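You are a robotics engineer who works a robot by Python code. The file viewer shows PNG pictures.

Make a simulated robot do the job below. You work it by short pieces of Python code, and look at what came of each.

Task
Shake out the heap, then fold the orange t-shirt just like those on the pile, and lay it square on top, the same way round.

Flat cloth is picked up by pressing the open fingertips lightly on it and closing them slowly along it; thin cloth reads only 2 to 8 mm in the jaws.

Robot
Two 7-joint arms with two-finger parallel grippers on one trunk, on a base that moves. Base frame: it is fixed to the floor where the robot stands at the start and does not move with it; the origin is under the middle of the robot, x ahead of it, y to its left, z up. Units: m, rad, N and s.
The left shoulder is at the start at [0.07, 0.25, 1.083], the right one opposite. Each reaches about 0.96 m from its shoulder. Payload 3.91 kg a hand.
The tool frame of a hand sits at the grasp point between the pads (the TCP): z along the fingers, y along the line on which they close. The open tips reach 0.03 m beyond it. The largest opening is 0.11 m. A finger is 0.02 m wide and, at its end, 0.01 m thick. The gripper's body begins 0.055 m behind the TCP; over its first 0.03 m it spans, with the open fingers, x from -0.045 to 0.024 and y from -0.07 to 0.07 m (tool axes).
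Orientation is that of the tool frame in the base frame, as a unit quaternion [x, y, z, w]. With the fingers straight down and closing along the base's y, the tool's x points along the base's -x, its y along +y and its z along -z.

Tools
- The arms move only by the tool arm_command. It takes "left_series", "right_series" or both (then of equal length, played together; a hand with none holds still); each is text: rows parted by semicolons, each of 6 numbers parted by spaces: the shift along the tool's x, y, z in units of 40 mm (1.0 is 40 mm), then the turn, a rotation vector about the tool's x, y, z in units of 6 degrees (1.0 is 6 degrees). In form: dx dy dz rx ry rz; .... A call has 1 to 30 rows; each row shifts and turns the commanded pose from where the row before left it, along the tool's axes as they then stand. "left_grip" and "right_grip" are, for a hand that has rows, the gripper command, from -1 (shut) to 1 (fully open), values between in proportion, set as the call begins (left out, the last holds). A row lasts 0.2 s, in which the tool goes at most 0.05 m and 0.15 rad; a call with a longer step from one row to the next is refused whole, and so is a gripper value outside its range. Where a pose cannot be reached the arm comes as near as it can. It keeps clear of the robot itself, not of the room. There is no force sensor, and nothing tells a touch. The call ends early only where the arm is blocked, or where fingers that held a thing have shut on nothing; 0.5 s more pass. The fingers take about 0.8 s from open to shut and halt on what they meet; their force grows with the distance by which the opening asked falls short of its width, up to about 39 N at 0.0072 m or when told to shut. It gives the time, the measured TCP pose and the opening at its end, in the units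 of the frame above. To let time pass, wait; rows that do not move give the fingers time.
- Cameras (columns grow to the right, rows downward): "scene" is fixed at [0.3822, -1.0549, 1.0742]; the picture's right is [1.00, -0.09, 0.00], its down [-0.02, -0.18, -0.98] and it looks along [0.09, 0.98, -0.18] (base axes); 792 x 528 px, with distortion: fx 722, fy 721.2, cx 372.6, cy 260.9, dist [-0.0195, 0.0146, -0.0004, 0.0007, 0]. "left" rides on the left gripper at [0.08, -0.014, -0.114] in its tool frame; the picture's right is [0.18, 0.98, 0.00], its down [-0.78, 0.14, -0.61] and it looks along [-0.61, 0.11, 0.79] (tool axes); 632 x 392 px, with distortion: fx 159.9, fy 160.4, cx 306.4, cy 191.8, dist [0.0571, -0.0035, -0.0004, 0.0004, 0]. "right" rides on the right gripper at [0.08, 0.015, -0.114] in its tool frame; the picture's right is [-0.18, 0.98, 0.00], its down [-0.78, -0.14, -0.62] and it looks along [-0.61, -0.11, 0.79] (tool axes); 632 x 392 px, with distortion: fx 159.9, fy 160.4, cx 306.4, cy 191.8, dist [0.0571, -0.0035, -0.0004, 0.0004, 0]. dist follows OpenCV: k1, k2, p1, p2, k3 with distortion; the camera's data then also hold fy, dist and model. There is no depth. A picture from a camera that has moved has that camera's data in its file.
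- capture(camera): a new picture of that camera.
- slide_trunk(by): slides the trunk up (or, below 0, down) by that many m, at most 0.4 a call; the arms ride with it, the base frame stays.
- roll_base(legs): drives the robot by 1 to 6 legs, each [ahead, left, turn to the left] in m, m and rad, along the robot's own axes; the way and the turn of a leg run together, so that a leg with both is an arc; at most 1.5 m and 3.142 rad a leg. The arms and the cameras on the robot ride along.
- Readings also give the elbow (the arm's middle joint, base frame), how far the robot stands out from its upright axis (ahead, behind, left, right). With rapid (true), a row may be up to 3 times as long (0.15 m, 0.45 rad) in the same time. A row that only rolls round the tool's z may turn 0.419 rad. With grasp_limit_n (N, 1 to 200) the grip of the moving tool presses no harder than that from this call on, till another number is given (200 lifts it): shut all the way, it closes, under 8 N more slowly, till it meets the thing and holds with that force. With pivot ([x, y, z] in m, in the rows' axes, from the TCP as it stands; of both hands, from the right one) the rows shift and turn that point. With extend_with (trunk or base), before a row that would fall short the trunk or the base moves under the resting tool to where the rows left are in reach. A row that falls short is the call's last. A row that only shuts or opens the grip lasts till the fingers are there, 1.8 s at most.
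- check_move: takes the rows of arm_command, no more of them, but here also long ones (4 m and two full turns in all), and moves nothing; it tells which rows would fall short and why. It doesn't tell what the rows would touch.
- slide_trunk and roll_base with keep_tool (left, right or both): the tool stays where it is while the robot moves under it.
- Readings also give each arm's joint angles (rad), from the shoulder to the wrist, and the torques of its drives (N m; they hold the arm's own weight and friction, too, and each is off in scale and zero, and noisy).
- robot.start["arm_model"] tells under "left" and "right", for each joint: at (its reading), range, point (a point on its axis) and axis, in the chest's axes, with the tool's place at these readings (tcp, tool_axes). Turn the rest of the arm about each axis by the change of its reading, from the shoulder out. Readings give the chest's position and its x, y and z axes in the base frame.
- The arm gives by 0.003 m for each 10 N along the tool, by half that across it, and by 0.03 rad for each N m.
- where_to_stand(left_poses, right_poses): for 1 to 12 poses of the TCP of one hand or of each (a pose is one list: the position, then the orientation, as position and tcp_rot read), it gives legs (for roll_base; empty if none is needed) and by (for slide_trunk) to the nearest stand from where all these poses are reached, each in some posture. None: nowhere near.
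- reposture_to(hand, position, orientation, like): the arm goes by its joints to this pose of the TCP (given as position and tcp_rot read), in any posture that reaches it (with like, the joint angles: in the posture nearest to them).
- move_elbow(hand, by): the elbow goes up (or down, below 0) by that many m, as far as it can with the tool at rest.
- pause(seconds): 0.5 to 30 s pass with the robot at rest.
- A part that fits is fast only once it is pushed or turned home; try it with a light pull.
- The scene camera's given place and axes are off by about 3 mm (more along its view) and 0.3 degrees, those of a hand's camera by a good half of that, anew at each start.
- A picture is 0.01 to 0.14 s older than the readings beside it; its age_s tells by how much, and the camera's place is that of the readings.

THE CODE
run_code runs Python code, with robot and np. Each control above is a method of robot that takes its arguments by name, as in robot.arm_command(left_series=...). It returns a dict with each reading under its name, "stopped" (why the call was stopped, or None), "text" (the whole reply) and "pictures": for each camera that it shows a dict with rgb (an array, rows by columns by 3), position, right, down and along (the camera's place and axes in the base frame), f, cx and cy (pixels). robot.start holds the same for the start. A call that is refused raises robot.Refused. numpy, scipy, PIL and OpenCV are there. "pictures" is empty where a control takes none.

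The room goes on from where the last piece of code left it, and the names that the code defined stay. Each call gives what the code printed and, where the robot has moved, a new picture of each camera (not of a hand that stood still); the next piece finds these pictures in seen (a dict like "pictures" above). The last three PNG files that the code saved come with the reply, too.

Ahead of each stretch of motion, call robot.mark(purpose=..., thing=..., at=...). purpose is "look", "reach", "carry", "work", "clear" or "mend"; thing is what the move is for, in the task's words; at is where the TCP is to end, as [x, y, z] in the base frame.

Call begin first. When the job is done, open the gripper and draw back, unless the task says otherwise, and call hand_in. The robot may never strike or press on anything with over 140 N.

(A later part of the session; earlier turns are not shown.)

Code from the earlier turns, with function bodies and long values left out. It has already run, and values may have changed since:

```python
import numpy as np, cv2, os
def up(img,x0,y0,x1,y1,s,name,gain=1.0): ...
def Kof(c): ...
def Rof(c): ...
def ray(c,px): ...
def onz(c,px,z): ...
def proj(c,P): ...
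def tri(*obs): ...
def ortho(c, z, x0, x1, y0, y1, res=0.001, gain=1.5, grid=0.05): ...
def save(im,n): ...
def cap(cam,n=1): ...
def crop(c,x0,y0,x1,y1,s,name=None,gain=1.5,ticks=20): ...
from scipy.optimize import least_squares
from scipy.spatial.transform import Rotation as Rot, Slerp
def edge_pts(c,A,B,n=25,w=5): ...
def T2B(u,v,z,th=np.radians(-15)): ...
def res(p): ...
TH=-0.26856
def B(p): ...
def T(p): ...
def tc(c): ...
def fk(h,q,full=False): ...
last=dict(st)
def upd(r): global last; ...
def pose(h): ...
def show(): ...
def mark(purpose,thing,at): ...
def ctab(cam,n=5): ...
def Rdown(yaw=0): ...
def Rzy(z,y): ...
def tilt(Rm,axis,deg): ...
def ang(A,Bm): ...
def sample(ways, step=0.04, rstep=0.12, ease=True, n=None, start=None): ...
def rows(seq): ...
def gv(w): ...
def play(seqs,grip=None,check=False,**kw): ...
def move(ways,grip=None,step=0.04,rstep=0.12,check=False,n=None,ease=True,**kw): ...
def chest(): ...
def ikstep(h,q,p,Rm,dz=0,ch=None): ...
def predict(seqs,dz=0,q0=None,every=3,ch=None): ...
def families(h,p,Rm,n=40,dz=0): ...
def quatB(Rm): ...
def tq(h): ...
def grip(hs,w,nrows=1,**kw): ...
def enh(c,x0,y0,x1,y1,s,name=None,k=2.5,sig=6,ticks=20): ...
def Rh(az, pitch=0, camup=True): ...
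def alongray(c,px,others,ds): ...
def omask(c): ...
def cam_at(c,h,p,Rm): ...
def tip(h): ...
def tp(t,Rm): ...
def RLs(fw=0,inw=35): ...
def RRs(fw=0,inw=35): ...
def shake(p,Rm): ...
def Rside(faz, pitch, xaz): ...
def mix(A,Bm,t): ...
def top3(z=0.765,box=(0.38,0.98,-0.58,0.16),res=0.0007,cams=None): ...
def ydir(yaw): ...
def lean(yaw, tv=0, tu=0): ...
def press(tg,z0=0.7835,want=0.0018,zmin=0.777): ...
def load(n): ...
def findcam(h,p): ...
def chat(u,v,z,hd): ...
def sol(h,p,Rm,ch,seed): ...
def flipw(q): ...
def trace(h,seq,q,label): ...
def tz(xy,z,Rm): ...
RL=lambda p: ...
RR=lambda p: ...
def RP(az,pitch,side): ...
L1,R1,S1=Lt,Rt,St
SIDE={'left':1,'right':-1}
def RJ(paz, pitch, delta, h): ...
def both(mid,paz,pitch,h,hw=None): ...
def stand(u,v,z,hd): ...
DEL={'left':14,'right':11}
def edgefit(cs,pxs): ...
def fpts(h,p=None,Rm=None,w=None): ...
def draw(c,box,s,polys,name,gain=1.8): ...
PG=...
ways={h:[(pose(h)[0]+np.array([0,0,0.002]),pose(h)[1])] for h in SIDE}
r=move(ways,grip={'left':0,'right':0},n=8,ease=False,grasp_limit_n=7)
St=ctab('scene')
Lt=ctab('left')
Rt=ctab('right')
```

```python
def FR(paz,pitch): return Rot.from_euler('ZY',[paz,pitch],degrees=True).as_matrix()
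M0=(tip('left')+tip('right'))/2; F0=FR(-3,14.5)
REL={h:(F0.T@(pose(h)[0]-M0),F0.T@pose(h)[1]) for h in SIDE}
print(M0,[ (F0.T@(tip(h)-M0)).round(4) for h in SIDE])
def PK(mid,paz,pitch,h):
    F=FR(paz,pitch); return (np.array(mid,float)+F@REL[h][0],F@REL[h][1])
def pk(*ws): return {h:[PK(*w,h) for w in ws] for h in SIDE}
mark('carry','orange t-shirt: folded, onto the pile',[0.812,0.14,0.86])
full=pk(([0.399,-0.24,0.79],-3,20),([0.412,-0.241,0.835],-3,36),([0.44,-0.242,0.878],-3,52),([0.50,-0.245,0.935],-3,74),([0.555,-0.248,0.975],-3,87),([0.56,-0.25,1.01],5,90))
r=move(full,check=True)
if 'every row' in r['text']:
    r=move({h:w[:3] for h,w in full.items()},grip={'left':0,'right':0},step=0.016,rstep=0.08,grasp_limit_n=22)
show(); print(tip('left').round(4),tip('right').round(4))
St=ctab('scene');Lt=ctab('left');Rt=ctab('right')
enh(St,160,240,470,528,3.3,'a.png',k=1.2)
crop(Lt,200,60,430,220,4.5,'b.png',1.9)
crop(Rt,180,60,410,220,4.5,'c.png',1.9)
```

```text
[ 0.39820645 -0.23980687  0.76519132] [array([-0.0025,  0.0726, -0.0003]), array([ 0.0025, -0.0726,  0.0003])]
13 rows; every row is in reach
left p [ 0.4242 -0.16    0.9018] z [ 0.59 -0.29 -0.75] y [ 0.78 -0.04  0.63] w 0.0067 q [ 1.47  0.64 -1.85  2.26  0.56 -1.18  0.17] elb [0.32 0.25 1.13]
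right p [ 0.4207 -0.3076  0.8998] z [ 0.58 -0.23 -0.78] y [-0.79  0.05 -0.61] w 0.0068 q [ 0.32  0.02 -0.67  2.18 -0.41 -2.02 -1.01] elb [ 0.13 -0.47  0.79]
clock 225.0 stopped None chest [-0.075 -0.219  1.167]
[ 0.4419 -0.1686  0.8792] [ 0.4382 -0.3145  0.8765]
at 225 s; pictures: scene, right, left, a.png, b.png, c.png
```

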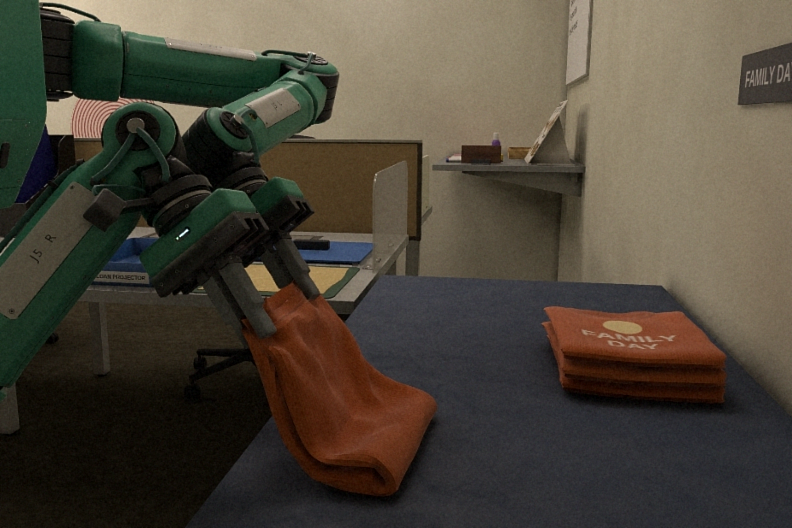

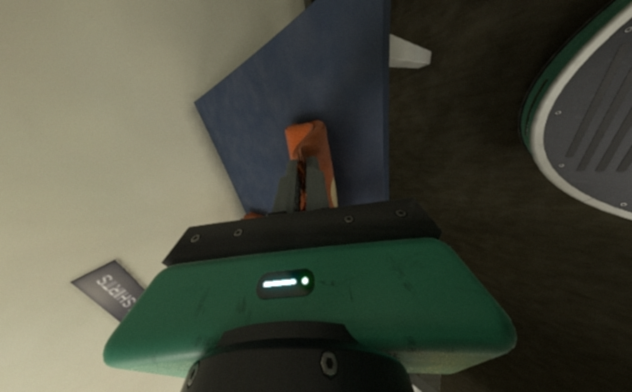

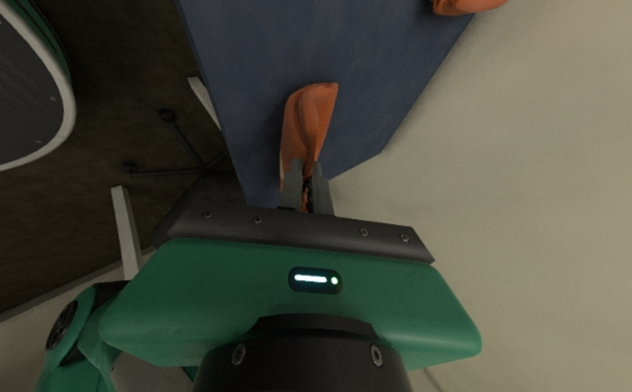

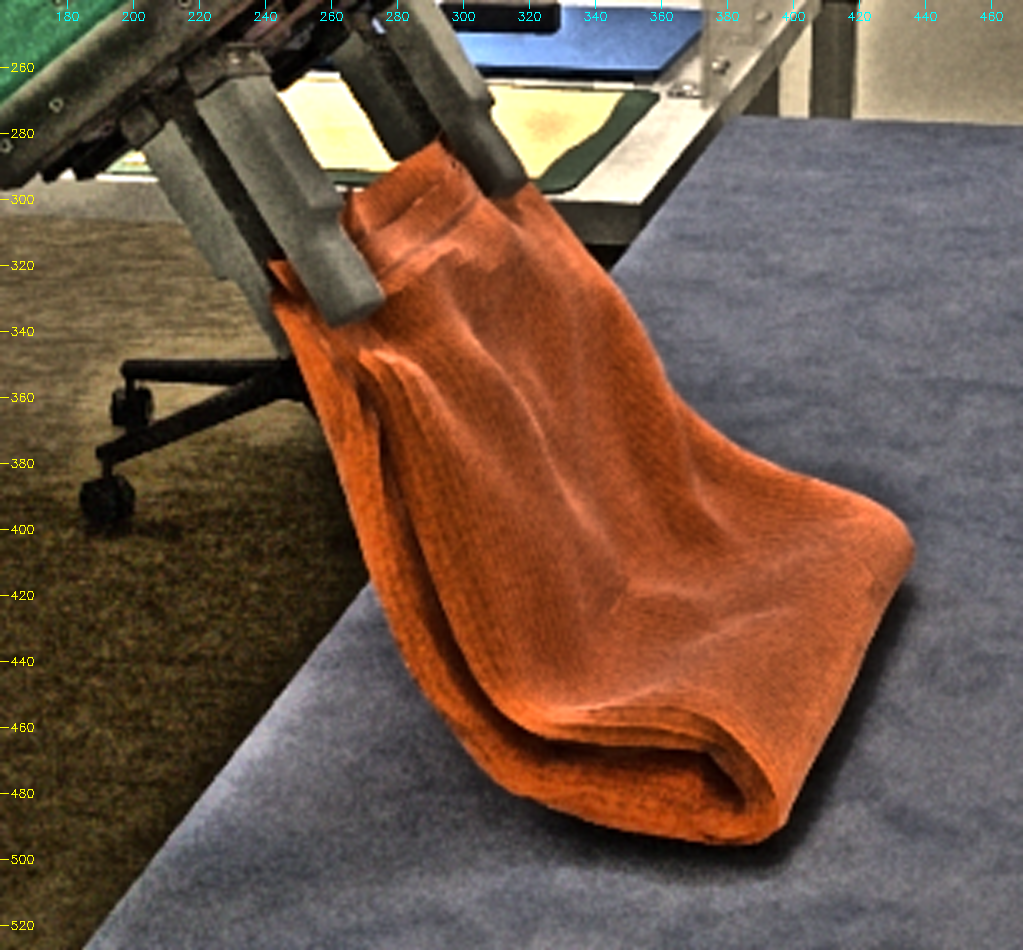

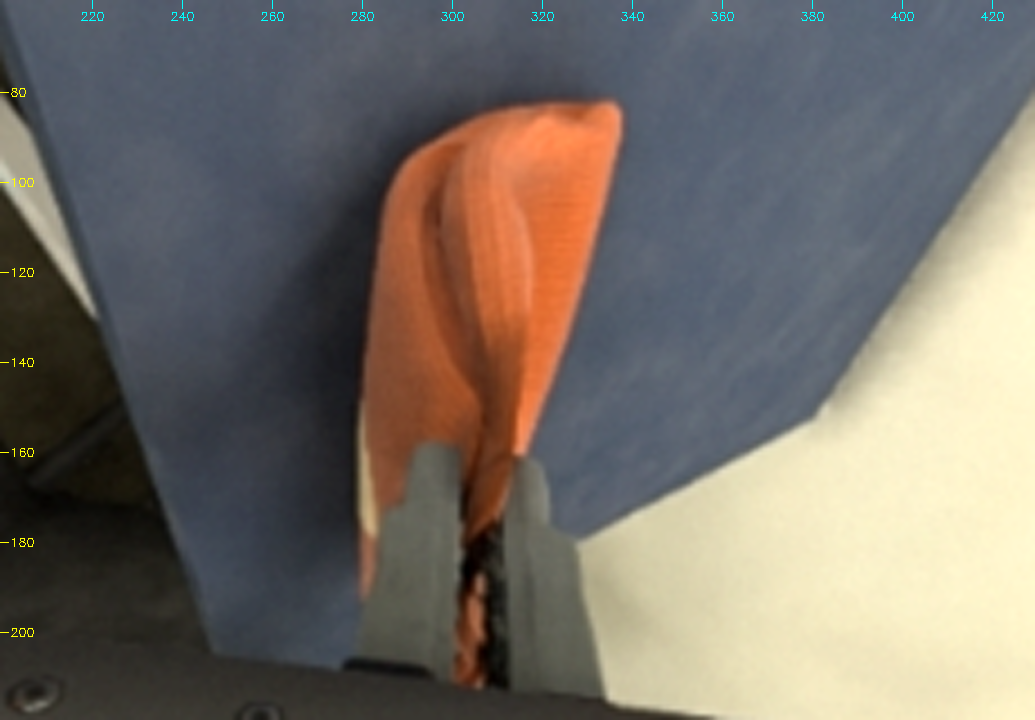

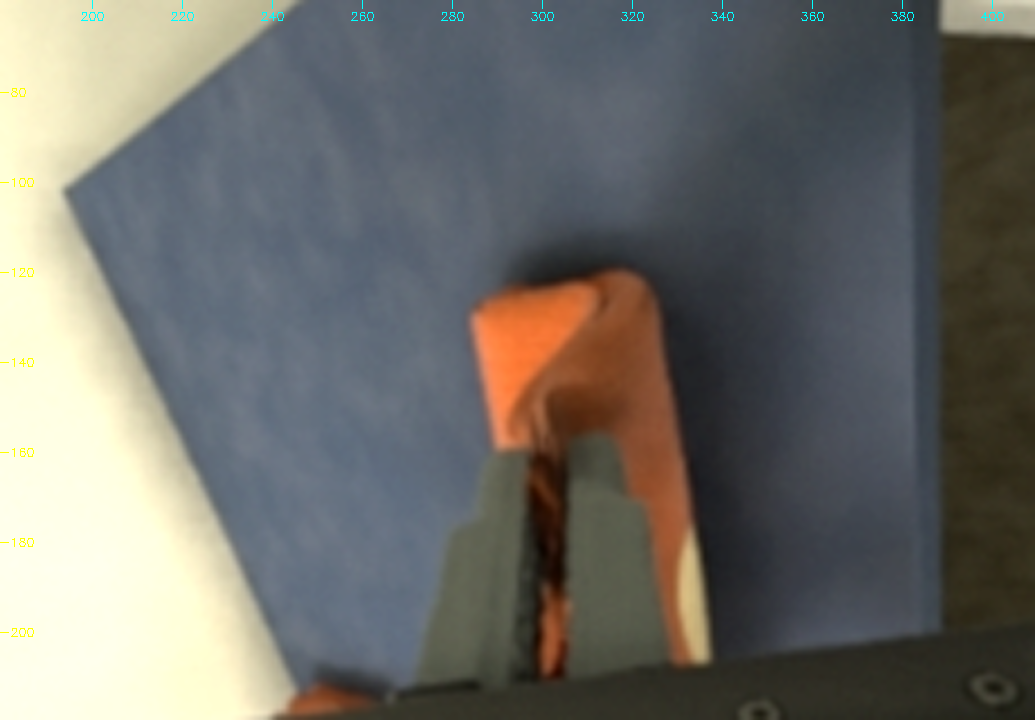

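```python
def swivel(h,p,Rm,q,ch,zs):
    c,C=ch; pc=C.T@(p-c); Rc=C.T@Rm; out=[]
    q=np.array(q,float)
    for z in zs:
        def f(x):
            P,Ro,pts=fk(h,x,True); el=C@pts[3]+c
            return np.r_[(P-pc)*100,Rot.from_matrix(Ro@Rc.T).as_rotvec()*30,(el[2]-z)*10,(x-q)*0.02]
        q=least_squares(f,q).x; el=C@fk(h,q,True)[2][3]+c
        print('  ',el.round(2),q.round(2))
    return q
c0=chest()
print('now'); swivel('right',*pose('right'),last['right_joint angles'],c0,np.arange(0.79,1.21,0.05))
for w in (([0.50,-0.245,0.935],-3,74),([0.50,-0.245,0.935],15,65),([0.53,-0.245,0.98],25,80)):
    print(w); swivel('right',*PK(*w,'right'),last['right_joint angles'],c0,np.arange(0.82,1.25,0.06))
```

```text
now
   [ 0.12 -0.46  0.79] [ 0.29  0.   -0.64  2.17 -0.43 -2.   -1.05]
   [ 0.21 -0.55  0.84] [ 0.54  0.26 -0.9   2.17 -0.07 -2.09 -0.63]
   [ 0.25 -0.59  0.89] [ 0.72  0.37 -1.08  2.17  0.15 -2.08 -0.38]
   [ 0.29 -0.62  0.94] [ 0.89  0.44 -1.25  2.17  0.33 -2.04 -0.18]
   [ 0.31 -0.63  0.99] [ 1.05  0.47 -1.41  2.17  0.47 -1.98 -0.02]
   [ 0.33 -0.63  1.04] [ 1.21  0.48 -1.57  2.17  0.59 -1.9   0.12]
   [ 0.35 -0.63  1.09] [ 1.36  0.47 -1.73  2.17  0.69 -1.82  0.24]
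   [ 0.36 -0.62  1.14] [ 1.51  0.44 -1.87  2.17  0.77 -1.72  0.35]
   [ 0.37 -0.6   1.19] [ 1.65  0.39 -2.02  2.17  0.85 -1.61  0.46]
([0.5, -0.245, 0.935], -3, 74)
   [ 0.22 -0.37  0.86] [ 0.59 -0.24 -0.33  1.87 -0.41 -2.3  -1.38]
   [ 0.27 -0.47  0.88] [ 0.72  0.04 -0.58  1.87  0.13 -2.35 -0.92]
   [ 0.31 -0.55  0.94] [ 0.91  0.26 -0.84  1.87  0.59 -2.24 -0.54]
   [ 0.33 -0.6   1.  ] [ 1.08  0.38 -1.06  1.87  0.85 -2.1  -0.35]
   [ 0.35 -0.62  1.06] [ 1.25  0.44 -1.27  1.87  1.02 -1.95 -0.22]
   [ 0.36 -0.63  1.12] [ 1.43  0.48 -1.48  1.87  1.16 -1.79 -0.14]
   [ 0.36 -0.63  1.18] [ 1.61  0.47 -1.69  1.87  1.29 -1.63 -0.08]
   [ 0.36 -0.62  1.24] [ 1.78  0.44 -1.9   1.87  1.4  -1.47 -0.04]
([0.5, -0.245, 0.935], 15, 65)
   [ 0.21 -0.38  0.84] [ 0.53 -0.2  -0.32  1.96 -0.29 -2.1  -1.6 ]
   [ 0.27 -0.52  0.88] [ 0.71  0.17 -0.63  1.96  0.25 -2.11 -1.09]
   [ 0.3  -0.59  0.94] [ 0.89  0.35 -0.87  1.96  0.54 -2.   -0.81]
   [ 0.32 -0.63  1.  ] [ 1.06  0.46 -1.08  1.96  0.73 -1.88 -0.63]
   [ 0.33 -0.65  1.06] [ 1.24  0.52 -1.3   1.96  0.87 -1.75 -0.5 ]
   [ 0.34 -0.66  1.12] [ 1.43  0.55 -1.51  1.96  0.98 -1.61 -0.4 ]
   [ 0.35 -0.65  1.18] [ 1.61  0.54 -1.72  1.96  1.08 -1.47 -0.31]
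   [ 0.35 -0.64  1.24] [ 1.79  0.5  -1.93  1.96  1.17 -1.31 -0.23]
([0.53, -0.245, 0.98], 25, 80)
   [ 0.28 -0.37  0.91] [ 0.79 -0.24 -0.23  1.66 -0.24 -2.28 -1.83]
   [ 0.28 -0.37  0.91] [ 0.79 -0.24 -0.23  1.66 -0.24 -2.28 -1.83]
   [ 0.32 -0.48  0.94] [ 0.92  0.07 -0.56  1.66  0.38 -2.26 -1.35]
   [ 0.34 -0.56  1.  ] [ 1.09  0.27 -0.84  1.66  0.78 -2.1  -1.07]
   [ 0.36 -0.6   1.06] [ 1.25  0.38 -1.09  1.66  1.02 -1.94 -0.92]
   [ 0.36 -0.62  1.12] [ 1.42  0.44 -1.32  1.66  1.19 -1.78 -0.84]
   [ 0.36 -0.62  1.18] [ 1.6   0.46 -1.55  1.66  1.34 -1.62 -0.79]
   [ 0.36 -0.62  1.24] [ 1.77  0.44 -1.79  1.66  1.49 -1.45 -0.76]
at 225 s; pictures: none, as the robot has not moved
```

```python
import io,contextlib
def barrier(w,ch=c0):
    b=io.StringIO()
    with contextlib.redirect_stdout(b): swivel('right',*PK(*w,'right'),last['right_joint angles'],ch,np.arange(0.79,1.05,0.02))
    return min(float(l.split('[')[2].replace(']','').split()[5]) for l in b.getvalue().splitlines())
for w in (([0.44,-0.242,0.878],-3,44),([0.44,-0.242,0.878],-3,40),([0.46,-0.242,0.885],-3,44),([0.46,-0.242,0.885],3,44),([0.46,-0.252,0.885],3,44),([0.47,-0.25,0.90],3,44),([0.47,-0.25,0.90],3,48)):
    print(w,barrier(w))
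```

```text
([0.44, -0.242, 0.878], -3, 44) -2.03
([0.44, -0.242, 0.878], -3, 40) -2.01
([0.46, -0.242, 0.885], -3, 44) -2.01
([0.46, -0.242, 0.885], 3, 44) -1.91
([0.46, -0.252, 0.885], 3, 44) -1.9
([0.47, -0.25, 0.9], 3, 44) -1.92
([0.47, -0.25, 0.9], 3, 48) -1.96
at 225 s; pictures: none, as the robot has not moved
```

```python
r=move(pk(([0.472,-0.248,0.905],4,46)),step=0.016,rstep=0.07); show()
r=upd(robot.move_elbow(hand='right',by=0.3)); print(r['text'][:200]); show(); print(tip('left').round(4),tip('right').round(4))
```

```text
left p [ 0.4441 -0.1696  0.9283] z [ 0.7  -0.2  -0.69] y [0.71 0.04 0.71] w 0.0067 q [ 1.49  0.57 -1.83  2.24  0.49 -1.33  0.28] elb [0.34 0.23 1.14]
right p [ 0.4578 -0.3155  0.925 ] z [ 0.69 -0.15 -0.71] y [-0.72 -0.04 -0.69] w 0.0068 q [ 0.34  0.03 -0.59  2.18 -0.36 -1.86 -1.14] elb [ 0.14 -0.47  0.8 ]
clock 226.5 stopped None chest [-0.075 -0.219  1.168]
clock: 228.9
left_position: [0.3828, -0.2819, 0.9282]
left_tcp_rot: [0.742, 0.541, 0.15, 0.366]
left_grip_width: 0.0067
left_joint angles: [1.492, 0.569, -1.827, 2.243, 0.494, -1.333, 0.278]
left_join
left p [ 0.4439 -0.1702  0.9282] z [ 0.7  -0.2  -0.69] y [0.71 0.04 0.71] w 0.0067 q [ 1.49  0.57 -1.83  2.24  0.49 -1.33  0.28] elb [0.34 0.23 1.14]
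right p [ 0.4584 -0.3161  0.9244] z [ 0.69 -0.15 -0.71] y [-0.72 -0.04 -0.7 ] w 0.0068 q [ 1.36  0.54 -1.68  2.18  0.54 -1.74  0.08] elb [ 0.34 -0.66  1.09]
clock 228.9 stopped None chest [-0.074 -0.22   1.167]
[ 0.4648 -0.1763  0.9076] [ 0.4792 -0.3206  0.9032]
at 229 s; pictures: scene, right, left
```

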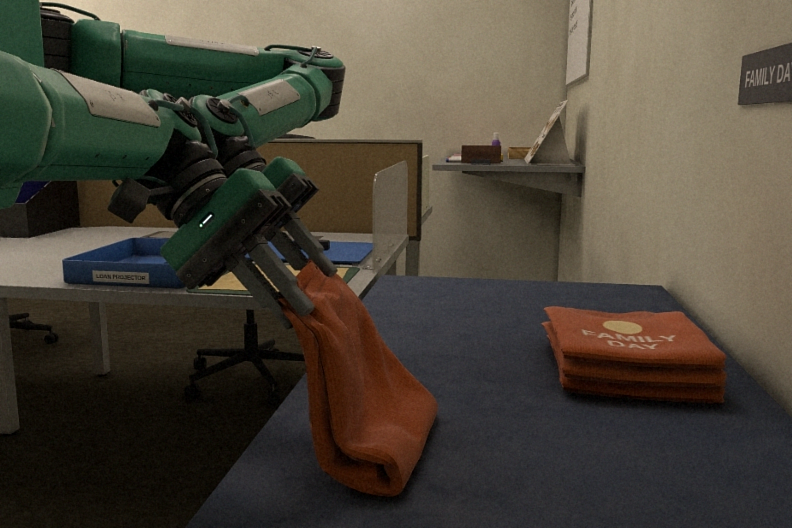

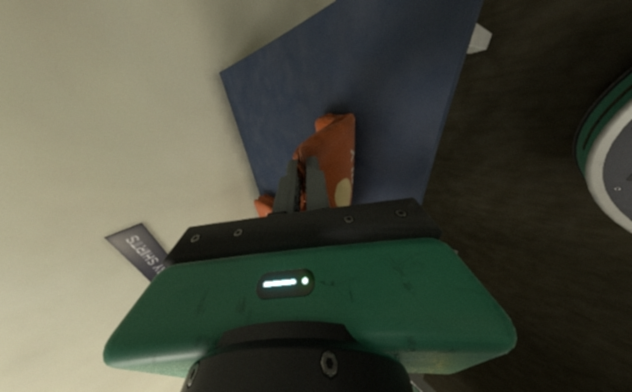

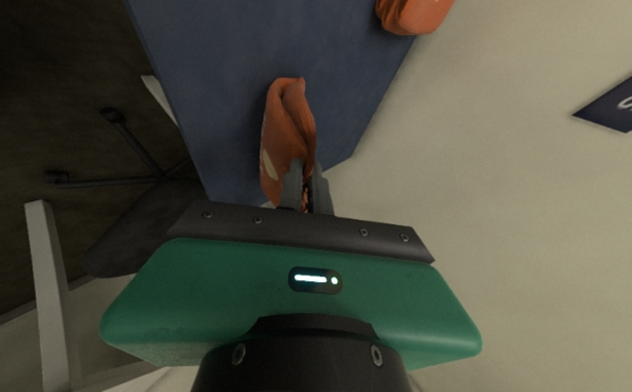

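```python
LAY=[([0.812,-0.085,1.04],90,90),([0.812,-0.05,1.005],90,96),([0.812,0.06,0.93],90,112),([0.812,0.12,0.835],90,125),([0.812,0.175,0.845],90,125)]
seedL=[1.45,-0.2,-1.55,1.3,1.3,-1.25,0.95]; seedR=[1.32,1.1,-1.32,1.8,1.27,-1.66,-1.8]
res=[]
for bu in (0.14,0.19):
 for bv in (-0.16,-0.10,-0.04):
  for bz in (1.2,1.28):
   for hd in (20,30,40):
    ch=chat(bu,bv,bz,hd); m={}
    for h,q in (('left',seedL),('right',seedR)):
        mm=9; q4=9
        for w in LAY:
            q,e,er,mg,el=sol(h,*PK(*w,h),ch,q); mm=min(mm,mg if e<0.002 and er<0.02 else -e); q4=min(q4,q[3])
        m[h]=(round(mm,2),round(q4,2))
    res.append((min(m['left'][0],m['right'][0]),bu,bv,bz,hd,m))
for x in sorted(res,key=lambda x:-x[0])[:12]: print(x)
```

```text
(np.float64(0.13), 0.19, -0.1, 1.2, 30, {'left': (np.float64(0.15), np.float64(1.41)), 'right': (np.float64(0.13), np.float64(0.27))})
(np.float64(0.08), 0.19, -0.04, 1.2, 20, {'left': (np.float64(0.21), np.float64(1.45)), 'right': (np.float64(0.08), np.float64(0.31))})
(np.float64(0.07), 0.19, -0.16, 1.2, 40, {'left': (np.float64(0.08), np.float64(1.16)), 'right': (np.float64(0.07), np.float64(0.11))})
(np.float64(-0.0), 0.19, -0.04, 1.2, 30, {'left': (np.float64(-0.0), np.float64(1.3)), 'right': (np.float64(0.12), np.float64(0.81))})
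(np.float64(-0.0), 0.19, -0.04, 1.28, 30, {'left': (np.float64(-0.0), np.float64(1.31)), 'right': (np.float64(0.23), np.float64(0.59))})
(np.float64(-0.01), 0.19, -0.1, 1.28, 30, {'left': (np.float64(0.15), np.float64(1.31)), 'right': (np.float64(-0.01), np.float64(0.1))})
(np.float64(-0.01), 0.19, -0.04, 1.28, 20, {'left': (np.float64(0.21), np.float64(1.46)), 'right': (np.float64(-0.01), np.float64(0.14))})
(np.float64(-0.02), 0.14, -0.16, 1.2, 40, {'left': (np.float64(-0.01), np.float64(0.89)), 'right': (np.float64(-0.02), np.float64(0.1))})
(np.float64(-0.02), 0.14, -0.1, 1.2, 30, {'left': (np.float64(0.08), np.float64(1.2)), 'right': (np.float64(-0.02), np.float64(0.1))})
(np.float64(-0.02), 0.14, -0.04, 1.2, 20, {'left': (np.float64(0.16), np.float64(1.25)), 'right': (np.float64(-0.02), np.float64(0.1))})
(np.float64(-0.02), 0.14, -0.04, 1.2, 30, {'left': (np.float64(-0.02), np.float64(1.19)), 'right': (np.float64(0.17), np.float64(0.48))})
(np.float64(-0.02), 0.14, -0.04, 1.28, 30, {'left': (np.float64(-0.02), np.float64(1.15)), 'right': (np.float64(-0.01), np.float64(0.1))})
at 229 s; pictures: none, as the robot has not moved
```

```python
res=[]
for bu in (0.22,0.24):
 for bv in (-0.13,-0.10,-0.07,-0.04):
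  for bz in (1.2,1.25,1.3):
   for hd in (22,28,34):
    ch=chat(bu,bv,bz,hd); m={}
    for h,q in (('left',seedL),('right',seedR)):
        mm=9; q4=9
        for w in LAY:
            q,e,er,mg,el=sol(h,*PK(*w,h),ch,q); mm=min(mm,mg if e<0.002 and er<0.02 else -e); q4=min(q4,q[3])
        m[h]=(float(round(mm,2)),float(round(q4,2)))
    res.append((min(m['left'][0],m['right'][0]),bu,bv,bz,hd,m))
for x in sorted(res,key=lambda x:-x[0])[:14]: print(x)
```

```text
(0.18, 0.22, -0.04, 1.25, 22, {'left': (0.19, 1.53), 'right': (0.18, 0.53)})
(0.17, 0.24, -0.07, 1.3, 28, {'left': (0.17, 1.52), 'right': (0.21, 0.51)})
(0.16, 0.22, -0.13, 1.25, 34, {'left': (0.18, 1.38), 'right': (0.16, 0.2)})
(0.16, 0.24, -0.04, 1.25, 22, {'left': (0.21, 1.6), 'right': (0.16, 0.66)})
(0.16, 0.24, -0.04, 1.3, 22, {'left': (0.21, 1.59), 'right': (0.16, 0.47)})
(0.15, 0.22, -0.07, 1.25, 28, {'left': (0.15, 1.51), 'right': (0.17, 0.57)})
(0.15, 0.22, -0.07, 1.3, 28, {'left': (0.15, 1.45), 'right': (0.17, 0.31)})
(0.15, 0.24, -0.1, 1.25, 28, {'left': (0.24, 1.58), 'right': (0.15, 0.42)})
(0.15, 0.24, -0.07, 1.25, 28, {'left': (0.17, 1.58), 'right': (0.15, 0.69)})
(0.14, 0.24, -0.13, 1.25, 34, {'left': (0.2, 1.45), 'right': (0.14, 0.45)})
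(0.13, 0.24, -0.1, 1.25, 34, {'left': (0.13, 1.48), 'right': (0.14, 0.71)})
(0.13, 0.24, -0.1, 1.3, 34, {'left': (0.13, 1.4), 'right': (0.21, 0.53)})
(0.12, 0.22, -0.04, 1.2, 22, {'left': (0.19, 1.52), 'right': (0.12, 0.68)})
(0.11, 0.22, -0.1, 1.2, 28, {'left': (0.22, 1.55), 'right': (0.11, 0.46)})
at 229 s; pictures: none, as the robot has not moved
```

```python
ways=pk(([0.505,-0.25,0.945],7,64),([0.528,-0.258,0.985],15,82),([0.52,-0.295,1.0],30,89),([0.47,-0.37,1.0],48,90),([0.405,-0.45,1.0],62,90))
sq=sample(ways,0.022,0.08); predict(sq,every=4)
r=play(sq,check=True)
if 'every row' in r['text']:
    r=play(sq); show()
    if not r['stopped']:
        r=upd(robot.slide_trunk(by=0.09)); show(); print(tip('left').round(4),tip('right').round(4))
```

```text
left 0 [ 0.44 -0.17  0.93] [ 1.49  0.56 -1.83  2.23  0.5  -1.33  0.27] 
left 4 [ 0.48 -0.17  0.97] [ 1.58  0.57 -1.7   2.08  0.98 -1.24  0.1 ] 
left 8 [ 0.5  -0.18  1.01] [ 1.62  0.52 -1.58  1.87  1.4  -1.31 -0.  ] 
left 12 [ 0.48 -0.22  1.03] [ 1.64  0.43 -1.54  1.8   1.53 -1.38  0.28] 
left 16 [ 0.44 -0.28  1.03] [ 1.66  0.27 -1.55  1.84  1.49 -1.41  0.73] 
left 20 [ 0.38 -0.35  1.03] [ 1.69  0.07 -1.56  1.83  1.46 -1.46  1.12] 
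left 24 [ 0.33 -0.41  1.03] [ 1.71 -0.12 -1.56  1.76  1.45 -1.51  1.39] 
right 0 [ 0.46 -0.32  0.92] [ 1.36  0.54 -1.68  2.17  0.54 -1.72  0.07] 
right 4 [ 0.5  -0.32  0.96] [ 1.44  0.54 -1.54  2.    0.94 -1.67 -0.19] 
right 8 [ 0.54 -0.32  1.  ] [ 1.52  0.49 -1.46  1.74  1.26 -1.73 -0.56] 
right 12 [ 0.55 -0.35  1.03] [ 1.56  0.5  -1.44  1.62  1.39 -1.79 -0.94] 
right 16 [ 0.54 -0.39  1.03] [ 1.56  0.62 -1.44  1.73  1.4  -1.77 -1.21] 
right 20 [ 0.5  -0.44  1.03] [ 1.56  0.79 -1.43  1.89  1.41 -1.73 -1.41] 
right 24 [ 0.46 -0.48  1.03] [ 1.55  0.94 -1.42  2.03  1.42 -1.7  -1.58] 
24 rows; every row is in reach
left p [ 0.3337 -0.4125  1.0319] z [ 0.23 -0.11 -0.97] y [0.47 0.88 0.01] w 0.0065 q [ 1.74 -0.11 -1.57  1.78  1.48 -1.48  1.41] elb [ 0.38 -0.03  1.23]
right p [ 0.4638 -0.481   1.0281] z [ 0.17 -0.1  -0.98] y [-0.47 -0.88  0.01] w 0.0067 q [ 1.57  0.93 -1.43  2.04  1.44 -1.71 -1.57] elb [ 0.25 -0.78  1.17]
clock 235.0 stopped None chest [-0.074 -0.222  1.167]
left p [ 0.3337 -0.4122  1.1211] z [ 0.23 -0.11 -0.97] y [0.48 0.88 0.01] w 0.0065 q [ 1.74 -0.1  -1.57  1.79  1.47 -1.48  1.41] elb [ 0.38 -0.03  1.32]
right p [ 0.4644 -0.4815  1.1169] z [ 0.16 -0.1  -0.98] y [-0.47 -0.88  0.01] w 0.0067 q [ 1.57  0.94 -1.43  2.04  1.43 -1.7  -1.57] elb [ 0.25 -0.78  1.26]
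clock 236.7 stopped None chest [-0.074 -0.222  1.257]
[ 0.3406 -0.4155  1.0921] [ 0.4693 -0.4845  1.0875]
at 237 s; pictures: scene, right, left
```

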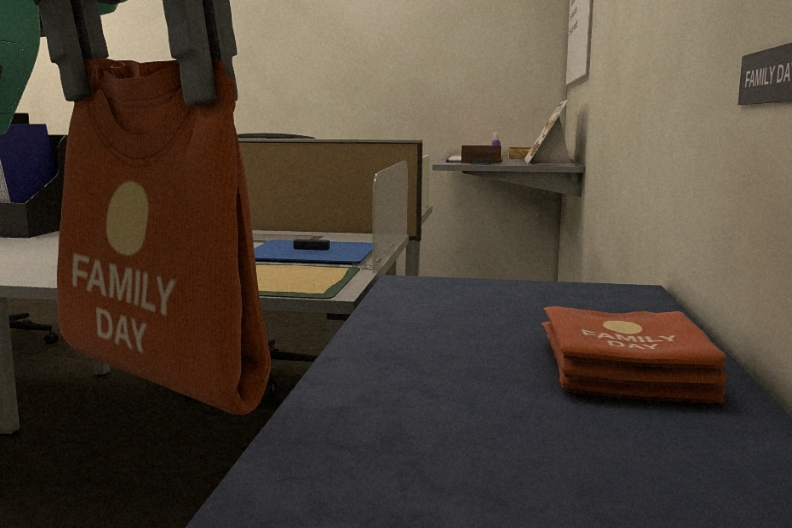

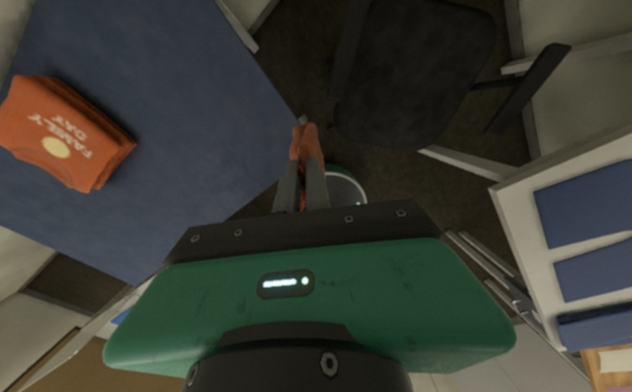

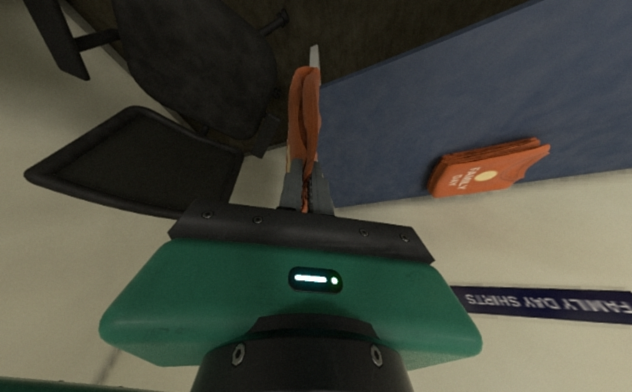

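```python
St=ctab('scene');Lt=ctab('left');Rt=ctab('right')
def planeview(c,O,ex,ey,x0,x1,y0,y1,res=0.0004,gain=2.2,grid=0.02):
    xs=np.arange(x0,x1,res); ys=np.arange(y1,y0,-res); X,Y=np.meshgrid(xs,ys)
    P=O+X.reshape(-1,1)*ex+Y.reshape(-1,1)*ey
    uv=proj(c,P).astype(np.float32).reshape(X.shape+(2,))
    im=np.clip(cv2.remap(c['rgb'],uv[...,0],uv[...,1],cv2.INTER_CUBIC).astype(np.float32)*gain,0,255).astype(np.uint8).copy(); ov=im.copy()
    for x in np.arange(np.ceil(x0/grid)*grid,x1,grid):
        r=int(round((x-x0)/res)); cv2.line(ov,(r,0),(r,im.shape[0]),(255,255,255),1)
    for y in np.arange(np.ceil(y0/grid)*grid,y1,grid):
        r=int(round((y1-y)/res)); cv2.line(ov,(0,r),(im.shape[1],r),(255,255,255),1)
    im=cv2.addWeighted(ov,0.2,im,0.8,0)
    for x in np.arange(np.ceil(x0/grid)*grid,x1,grid): cv2.putText(im,'%.2f'%x,(int((x-x0)/res)-15,12),0,0.35,(0,255,255),1)
    for y in np.arange(np.ceil(y0/grid)*grid,y1,grid): cv2.putText(im,'%.2f'%y,(2,int((y1-y)/res)-2),0,0.4,(255,255,0),1)
    return im
Mid=(tip('left')+tip('right'))/2; a=np.radians(62); nrm=np.array([np.cos(a),np.sin(a),0]); ex=np.array([np.sin(a),-np.cos(a),0])
save(planeview(St,Mid-0.012*nrm,ex,np.array([0,0,1.]),-0.15,0.15,-0.24,0.05),'a.png')
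save(ortho(Rt,0.813,0.66,0.96,-0.13,0.21,0.0004,1.5,0.02),'c.png')
crop(St,40,20,300,430,2.5,'b.png',2.4)
print(tri((St,(236,412)),(Rt,(305,123))), tri((St,(60,338)),(Lt,(305,68))), Mid)
```

```text
(array([ 0.4891, -0.4971,  0.8922]), [0.007, 0.007]) (array([ 0.3075, -0.4167,  0.9086]), [0.0037, 0.0037]) [ 0.4049642  -0.45000103  1.08976694]
at 237 s; pictures: a.png, c.png, b.png
```

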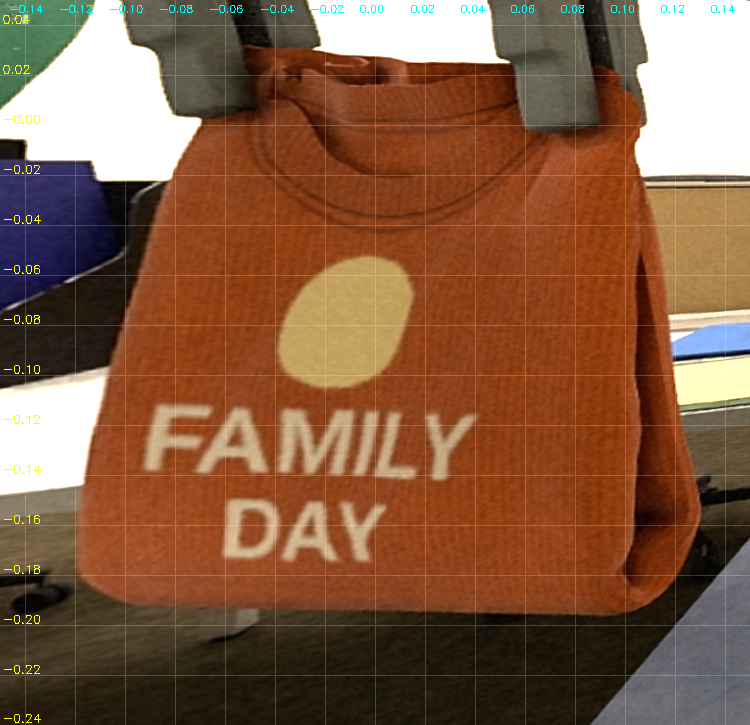

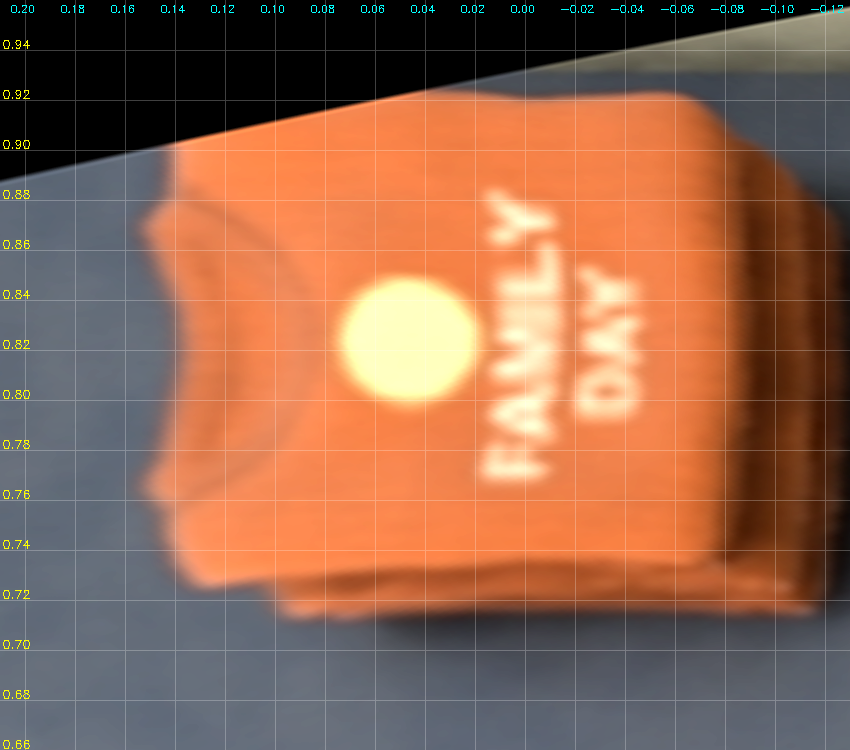

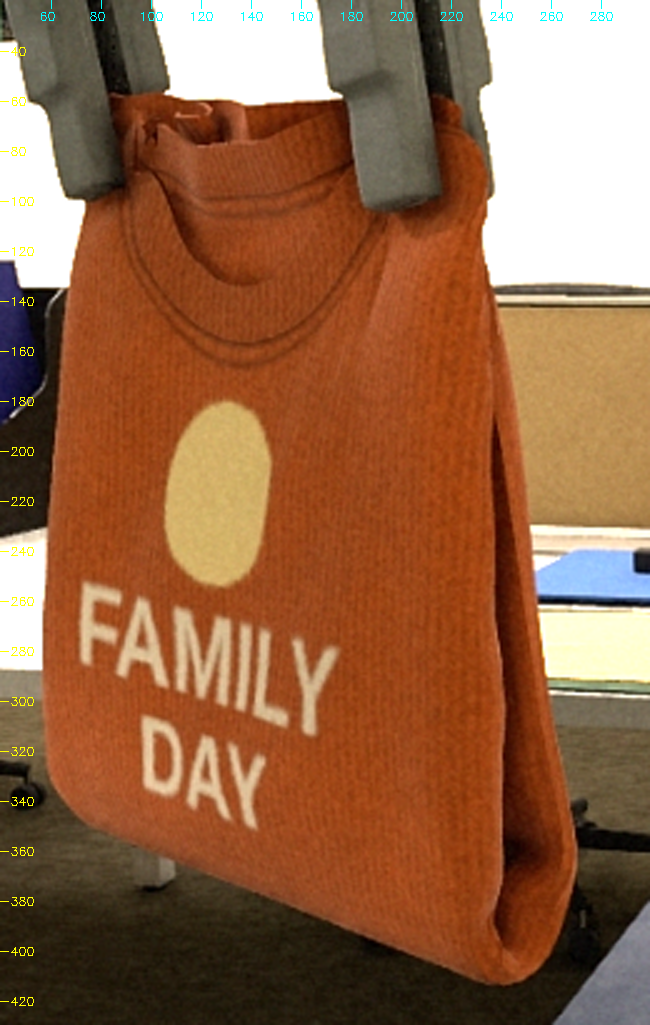

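```python
x,y,hd=last['robot x, y, heading']; turn=np.radians(27)+TH-hd
d=Rot.from_euler('z',-hd-turn/2).apply(B([0.235,-0.06,0])-[x,y,0])*(turn/2)/np.sin(turn/2)
print(d,turn)
r=upd(robot.roll_base(legs=[[float(d[0]),float(d[1]),float(turn)]])); print(r['stopped'],T([*r['robot x, y, heading'][:2],0]).round(3), np.degrees(r['robot x, y, heading'][2]-TH))
show(); print(tip('left').round(4),tip('right').round(4))
```

```text
[0.34460987 0.07982331 0.        ] 0.46667889803846896
None [ 0.239 -0.065  0.   ] 25.700594858388207
left p [ 0.6953 -0.064   1.1229] z [ 0.26 -0.   -0.97] y [0.05 1.   0.01] w 0.0065 q [ 1.74 -0.11 -1.57  1.79  1.47 -1.48  1.41] elb [0.57 0.3  1.32]
right p [ 0.8428 -0.0694  1.1187] z [ 0.19 -0.02 -0.98] y [-0.04 -1.    0.01] w 0.0067 q [ 1.57  0.94 -1.43  2.04  1.44 -1.71 -1.57] elb [ 0.78 -0.43  1.26]
clock 240.2 stopped None chest [ 0.246 -0.068  1.257]
[ 0.703  -0.064   1.0939] [ 0.8486 -0.0698  1.0893]
at 240 s; pictures: scene, right, left
```

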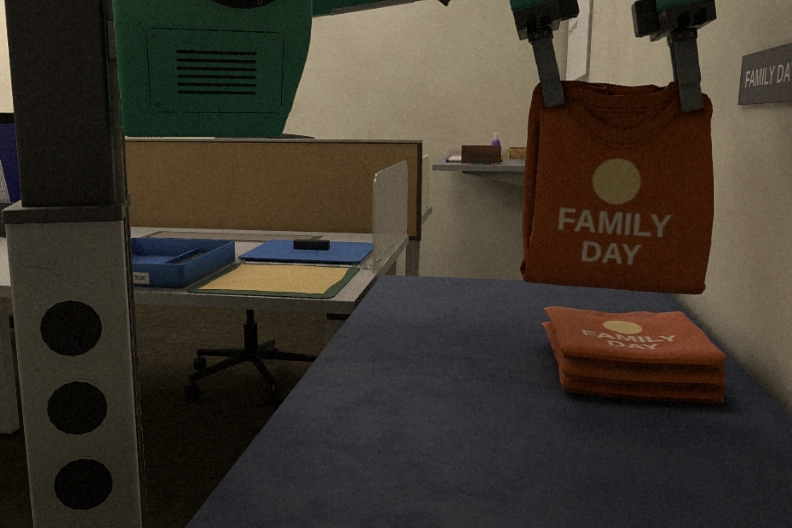

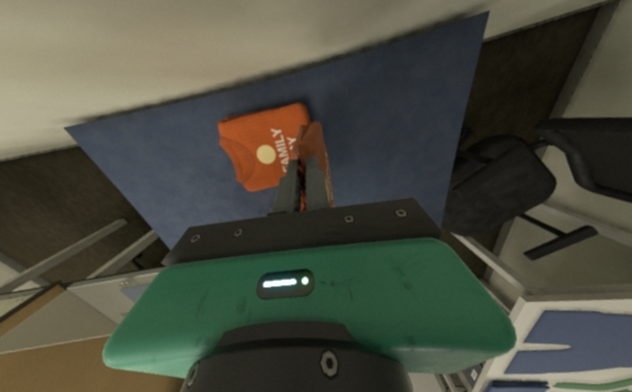

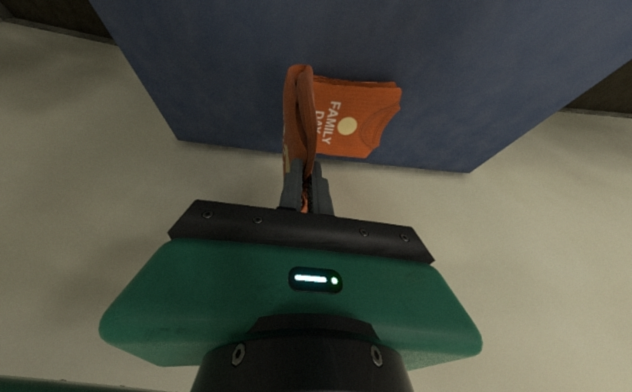

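```python
St=ctab('scene');Lt=ctab('left');Rt=ctab('right'); S2,L2,R2=St,Lt,Rt
a=ortho(Lt,0.812,0.66,1.0,-0.13,0.21,0.0005,1.4,0.02); b=ortho(Rt,0.812,0.66,1.0,-0.13,0.21,0.0005,1.4,0.02)
save(np.hstack([a,b]),'b.png')
crop(St,500,60,760,420,3,'a.png',2.0)
def cen(c,box,thr):
    x0,y0,x1,y1=box; im=c['rgb'][y0:y1,x0:x1].astype(float); m=(im[...,1]/ (im[...,0]+1)>0.72)&(im[...,0]>thr)&(im[...,2]/(im[...,0]+1)<0.72)
    n,lab,stt,ce=cv2.connectedComponentsWithStats(m.astype(np.uint8)); k=1+np.argmax(stt[1:,4]); return ce[k]+[x0,y0],stt[k,4]
sL=cen(Lt,(333,112,360,140),100); sR=cen(Rt,(252,140,279,168),100); sS=cen(St,(598,316,646,336),80); print(sL,sR,sS)
print('sun L-R',tri((Lt,sL[0]),(Rt,sR[0])),'S-L',tri((St,sS[0]),(Lt,sL[0])),'S-R',tri((St,sS[0]),(Rt,sR[0])))
a=ortho(Rt,0.755,0.88,1.04,-0.2,0.4,0.0007,1.6,0.02); b=ortho(Lt,0.755,0.88,1.04,-0.2,0.4,0.0007,1.6,0.02); save(np.vstack([a,b]),'c.png'); print(Rt['position'],Lt['position'])
```

```text
(array([346.625     , 125.48863636]), np.int32(264)) (array([265.99641577, 154.19354839]), np.int32(279)) (array([622.68319559, 326.65013774]), np.int32(363))
sun L-R (array([0.8182, 0.0566, 0.7975]), [0.0053, 0.0053]) S-L (array([0.8077, 0.0463, 0.8135]), [0.0006, 0.0006]) S-R (array([0.8147, 0.0605, 0.8077]), [0.0053, 0.0053])
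[ 0.90017904 -0.08333056  1.2446    ] [ 0.5903248  -0.07297719  1.2114    ]
at 243 s; pictures: b.png, a.png, c.png
```

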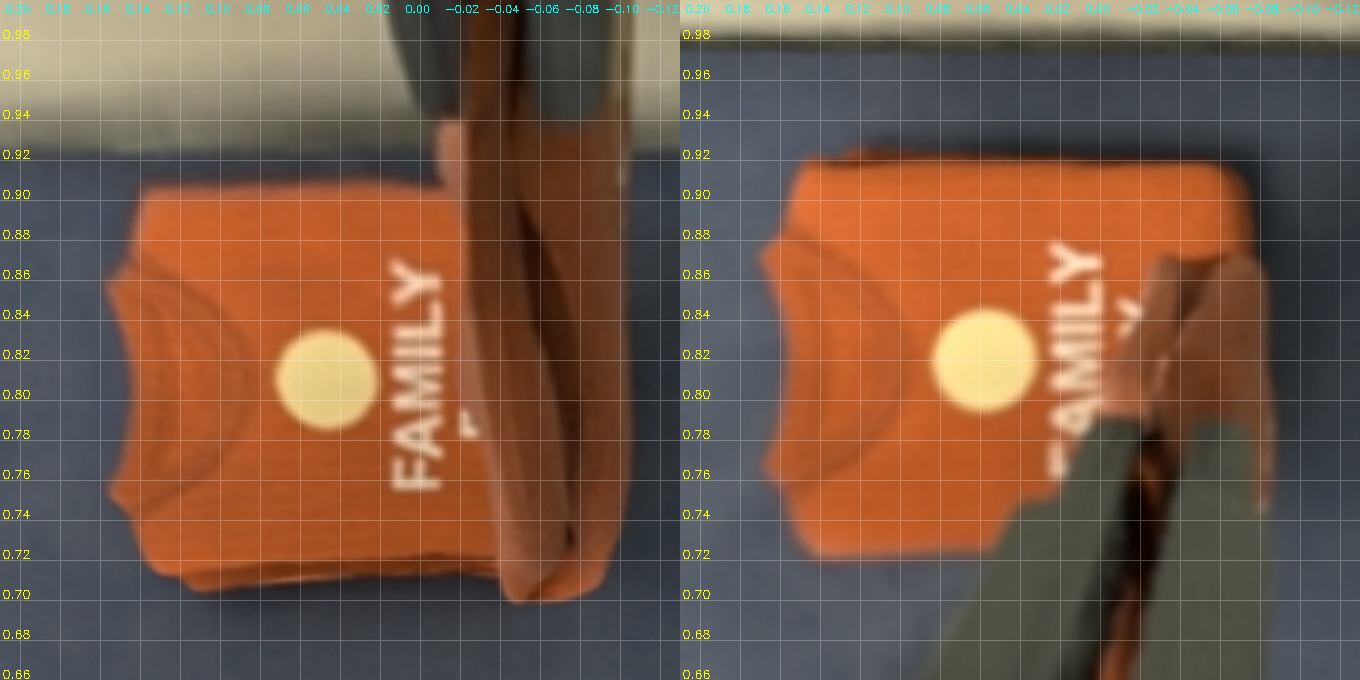

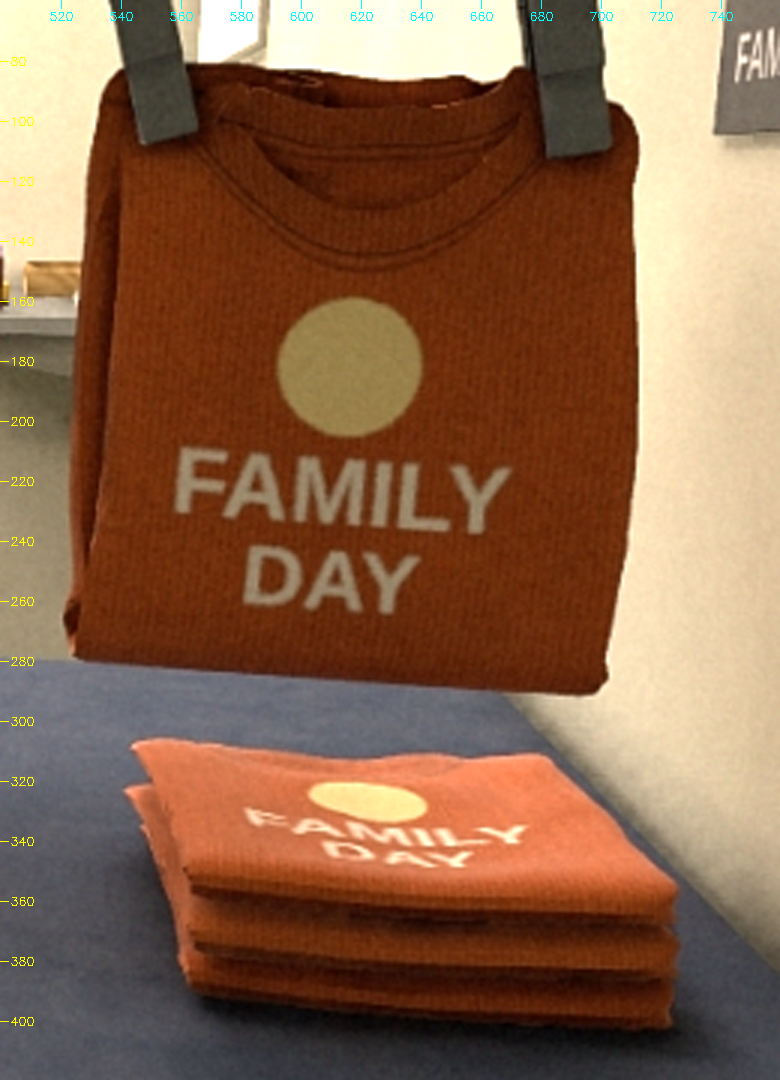

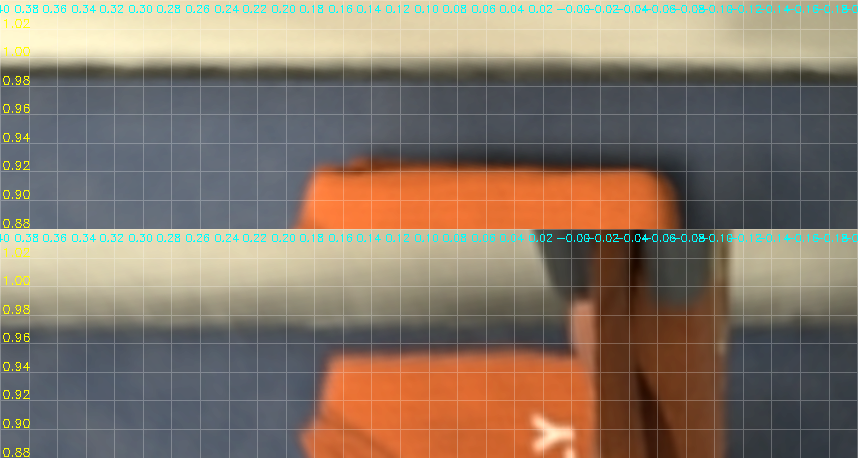

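```python
save(planeview(St,np.array([0,-0.072,0]),np.array([1.,0,0]),np.array([0,0,1.]),0.64,0.96,0.73,1.15,0.00042,2.0,0.02),'a.png')
save(ortho(St,0.812,0.66,1.0,-0.13,0.21,0.0005,1.6,0.02),'b.png')
print([proj(St,np.array([tip(h)]))[0].round(1) for h in SIDE])
print('Lbottom',tri((St,(525,278)),(Lt,(300,66))),'Rbottom',tri((St,(699,290)),(Rt,(306,124))))
```

```text
[array([557.1, 107.6]), array([695.4, 111.4])]
Lbottom (array([ 0.6759, -0.0829,  0.9013]), [0.0014, 0.0014]) Rbottom (array([ 0.8722, -0.0674,  0.8906]), [0.0037, 0.0037])
at 243 s; pictures: a.png, b.png
```

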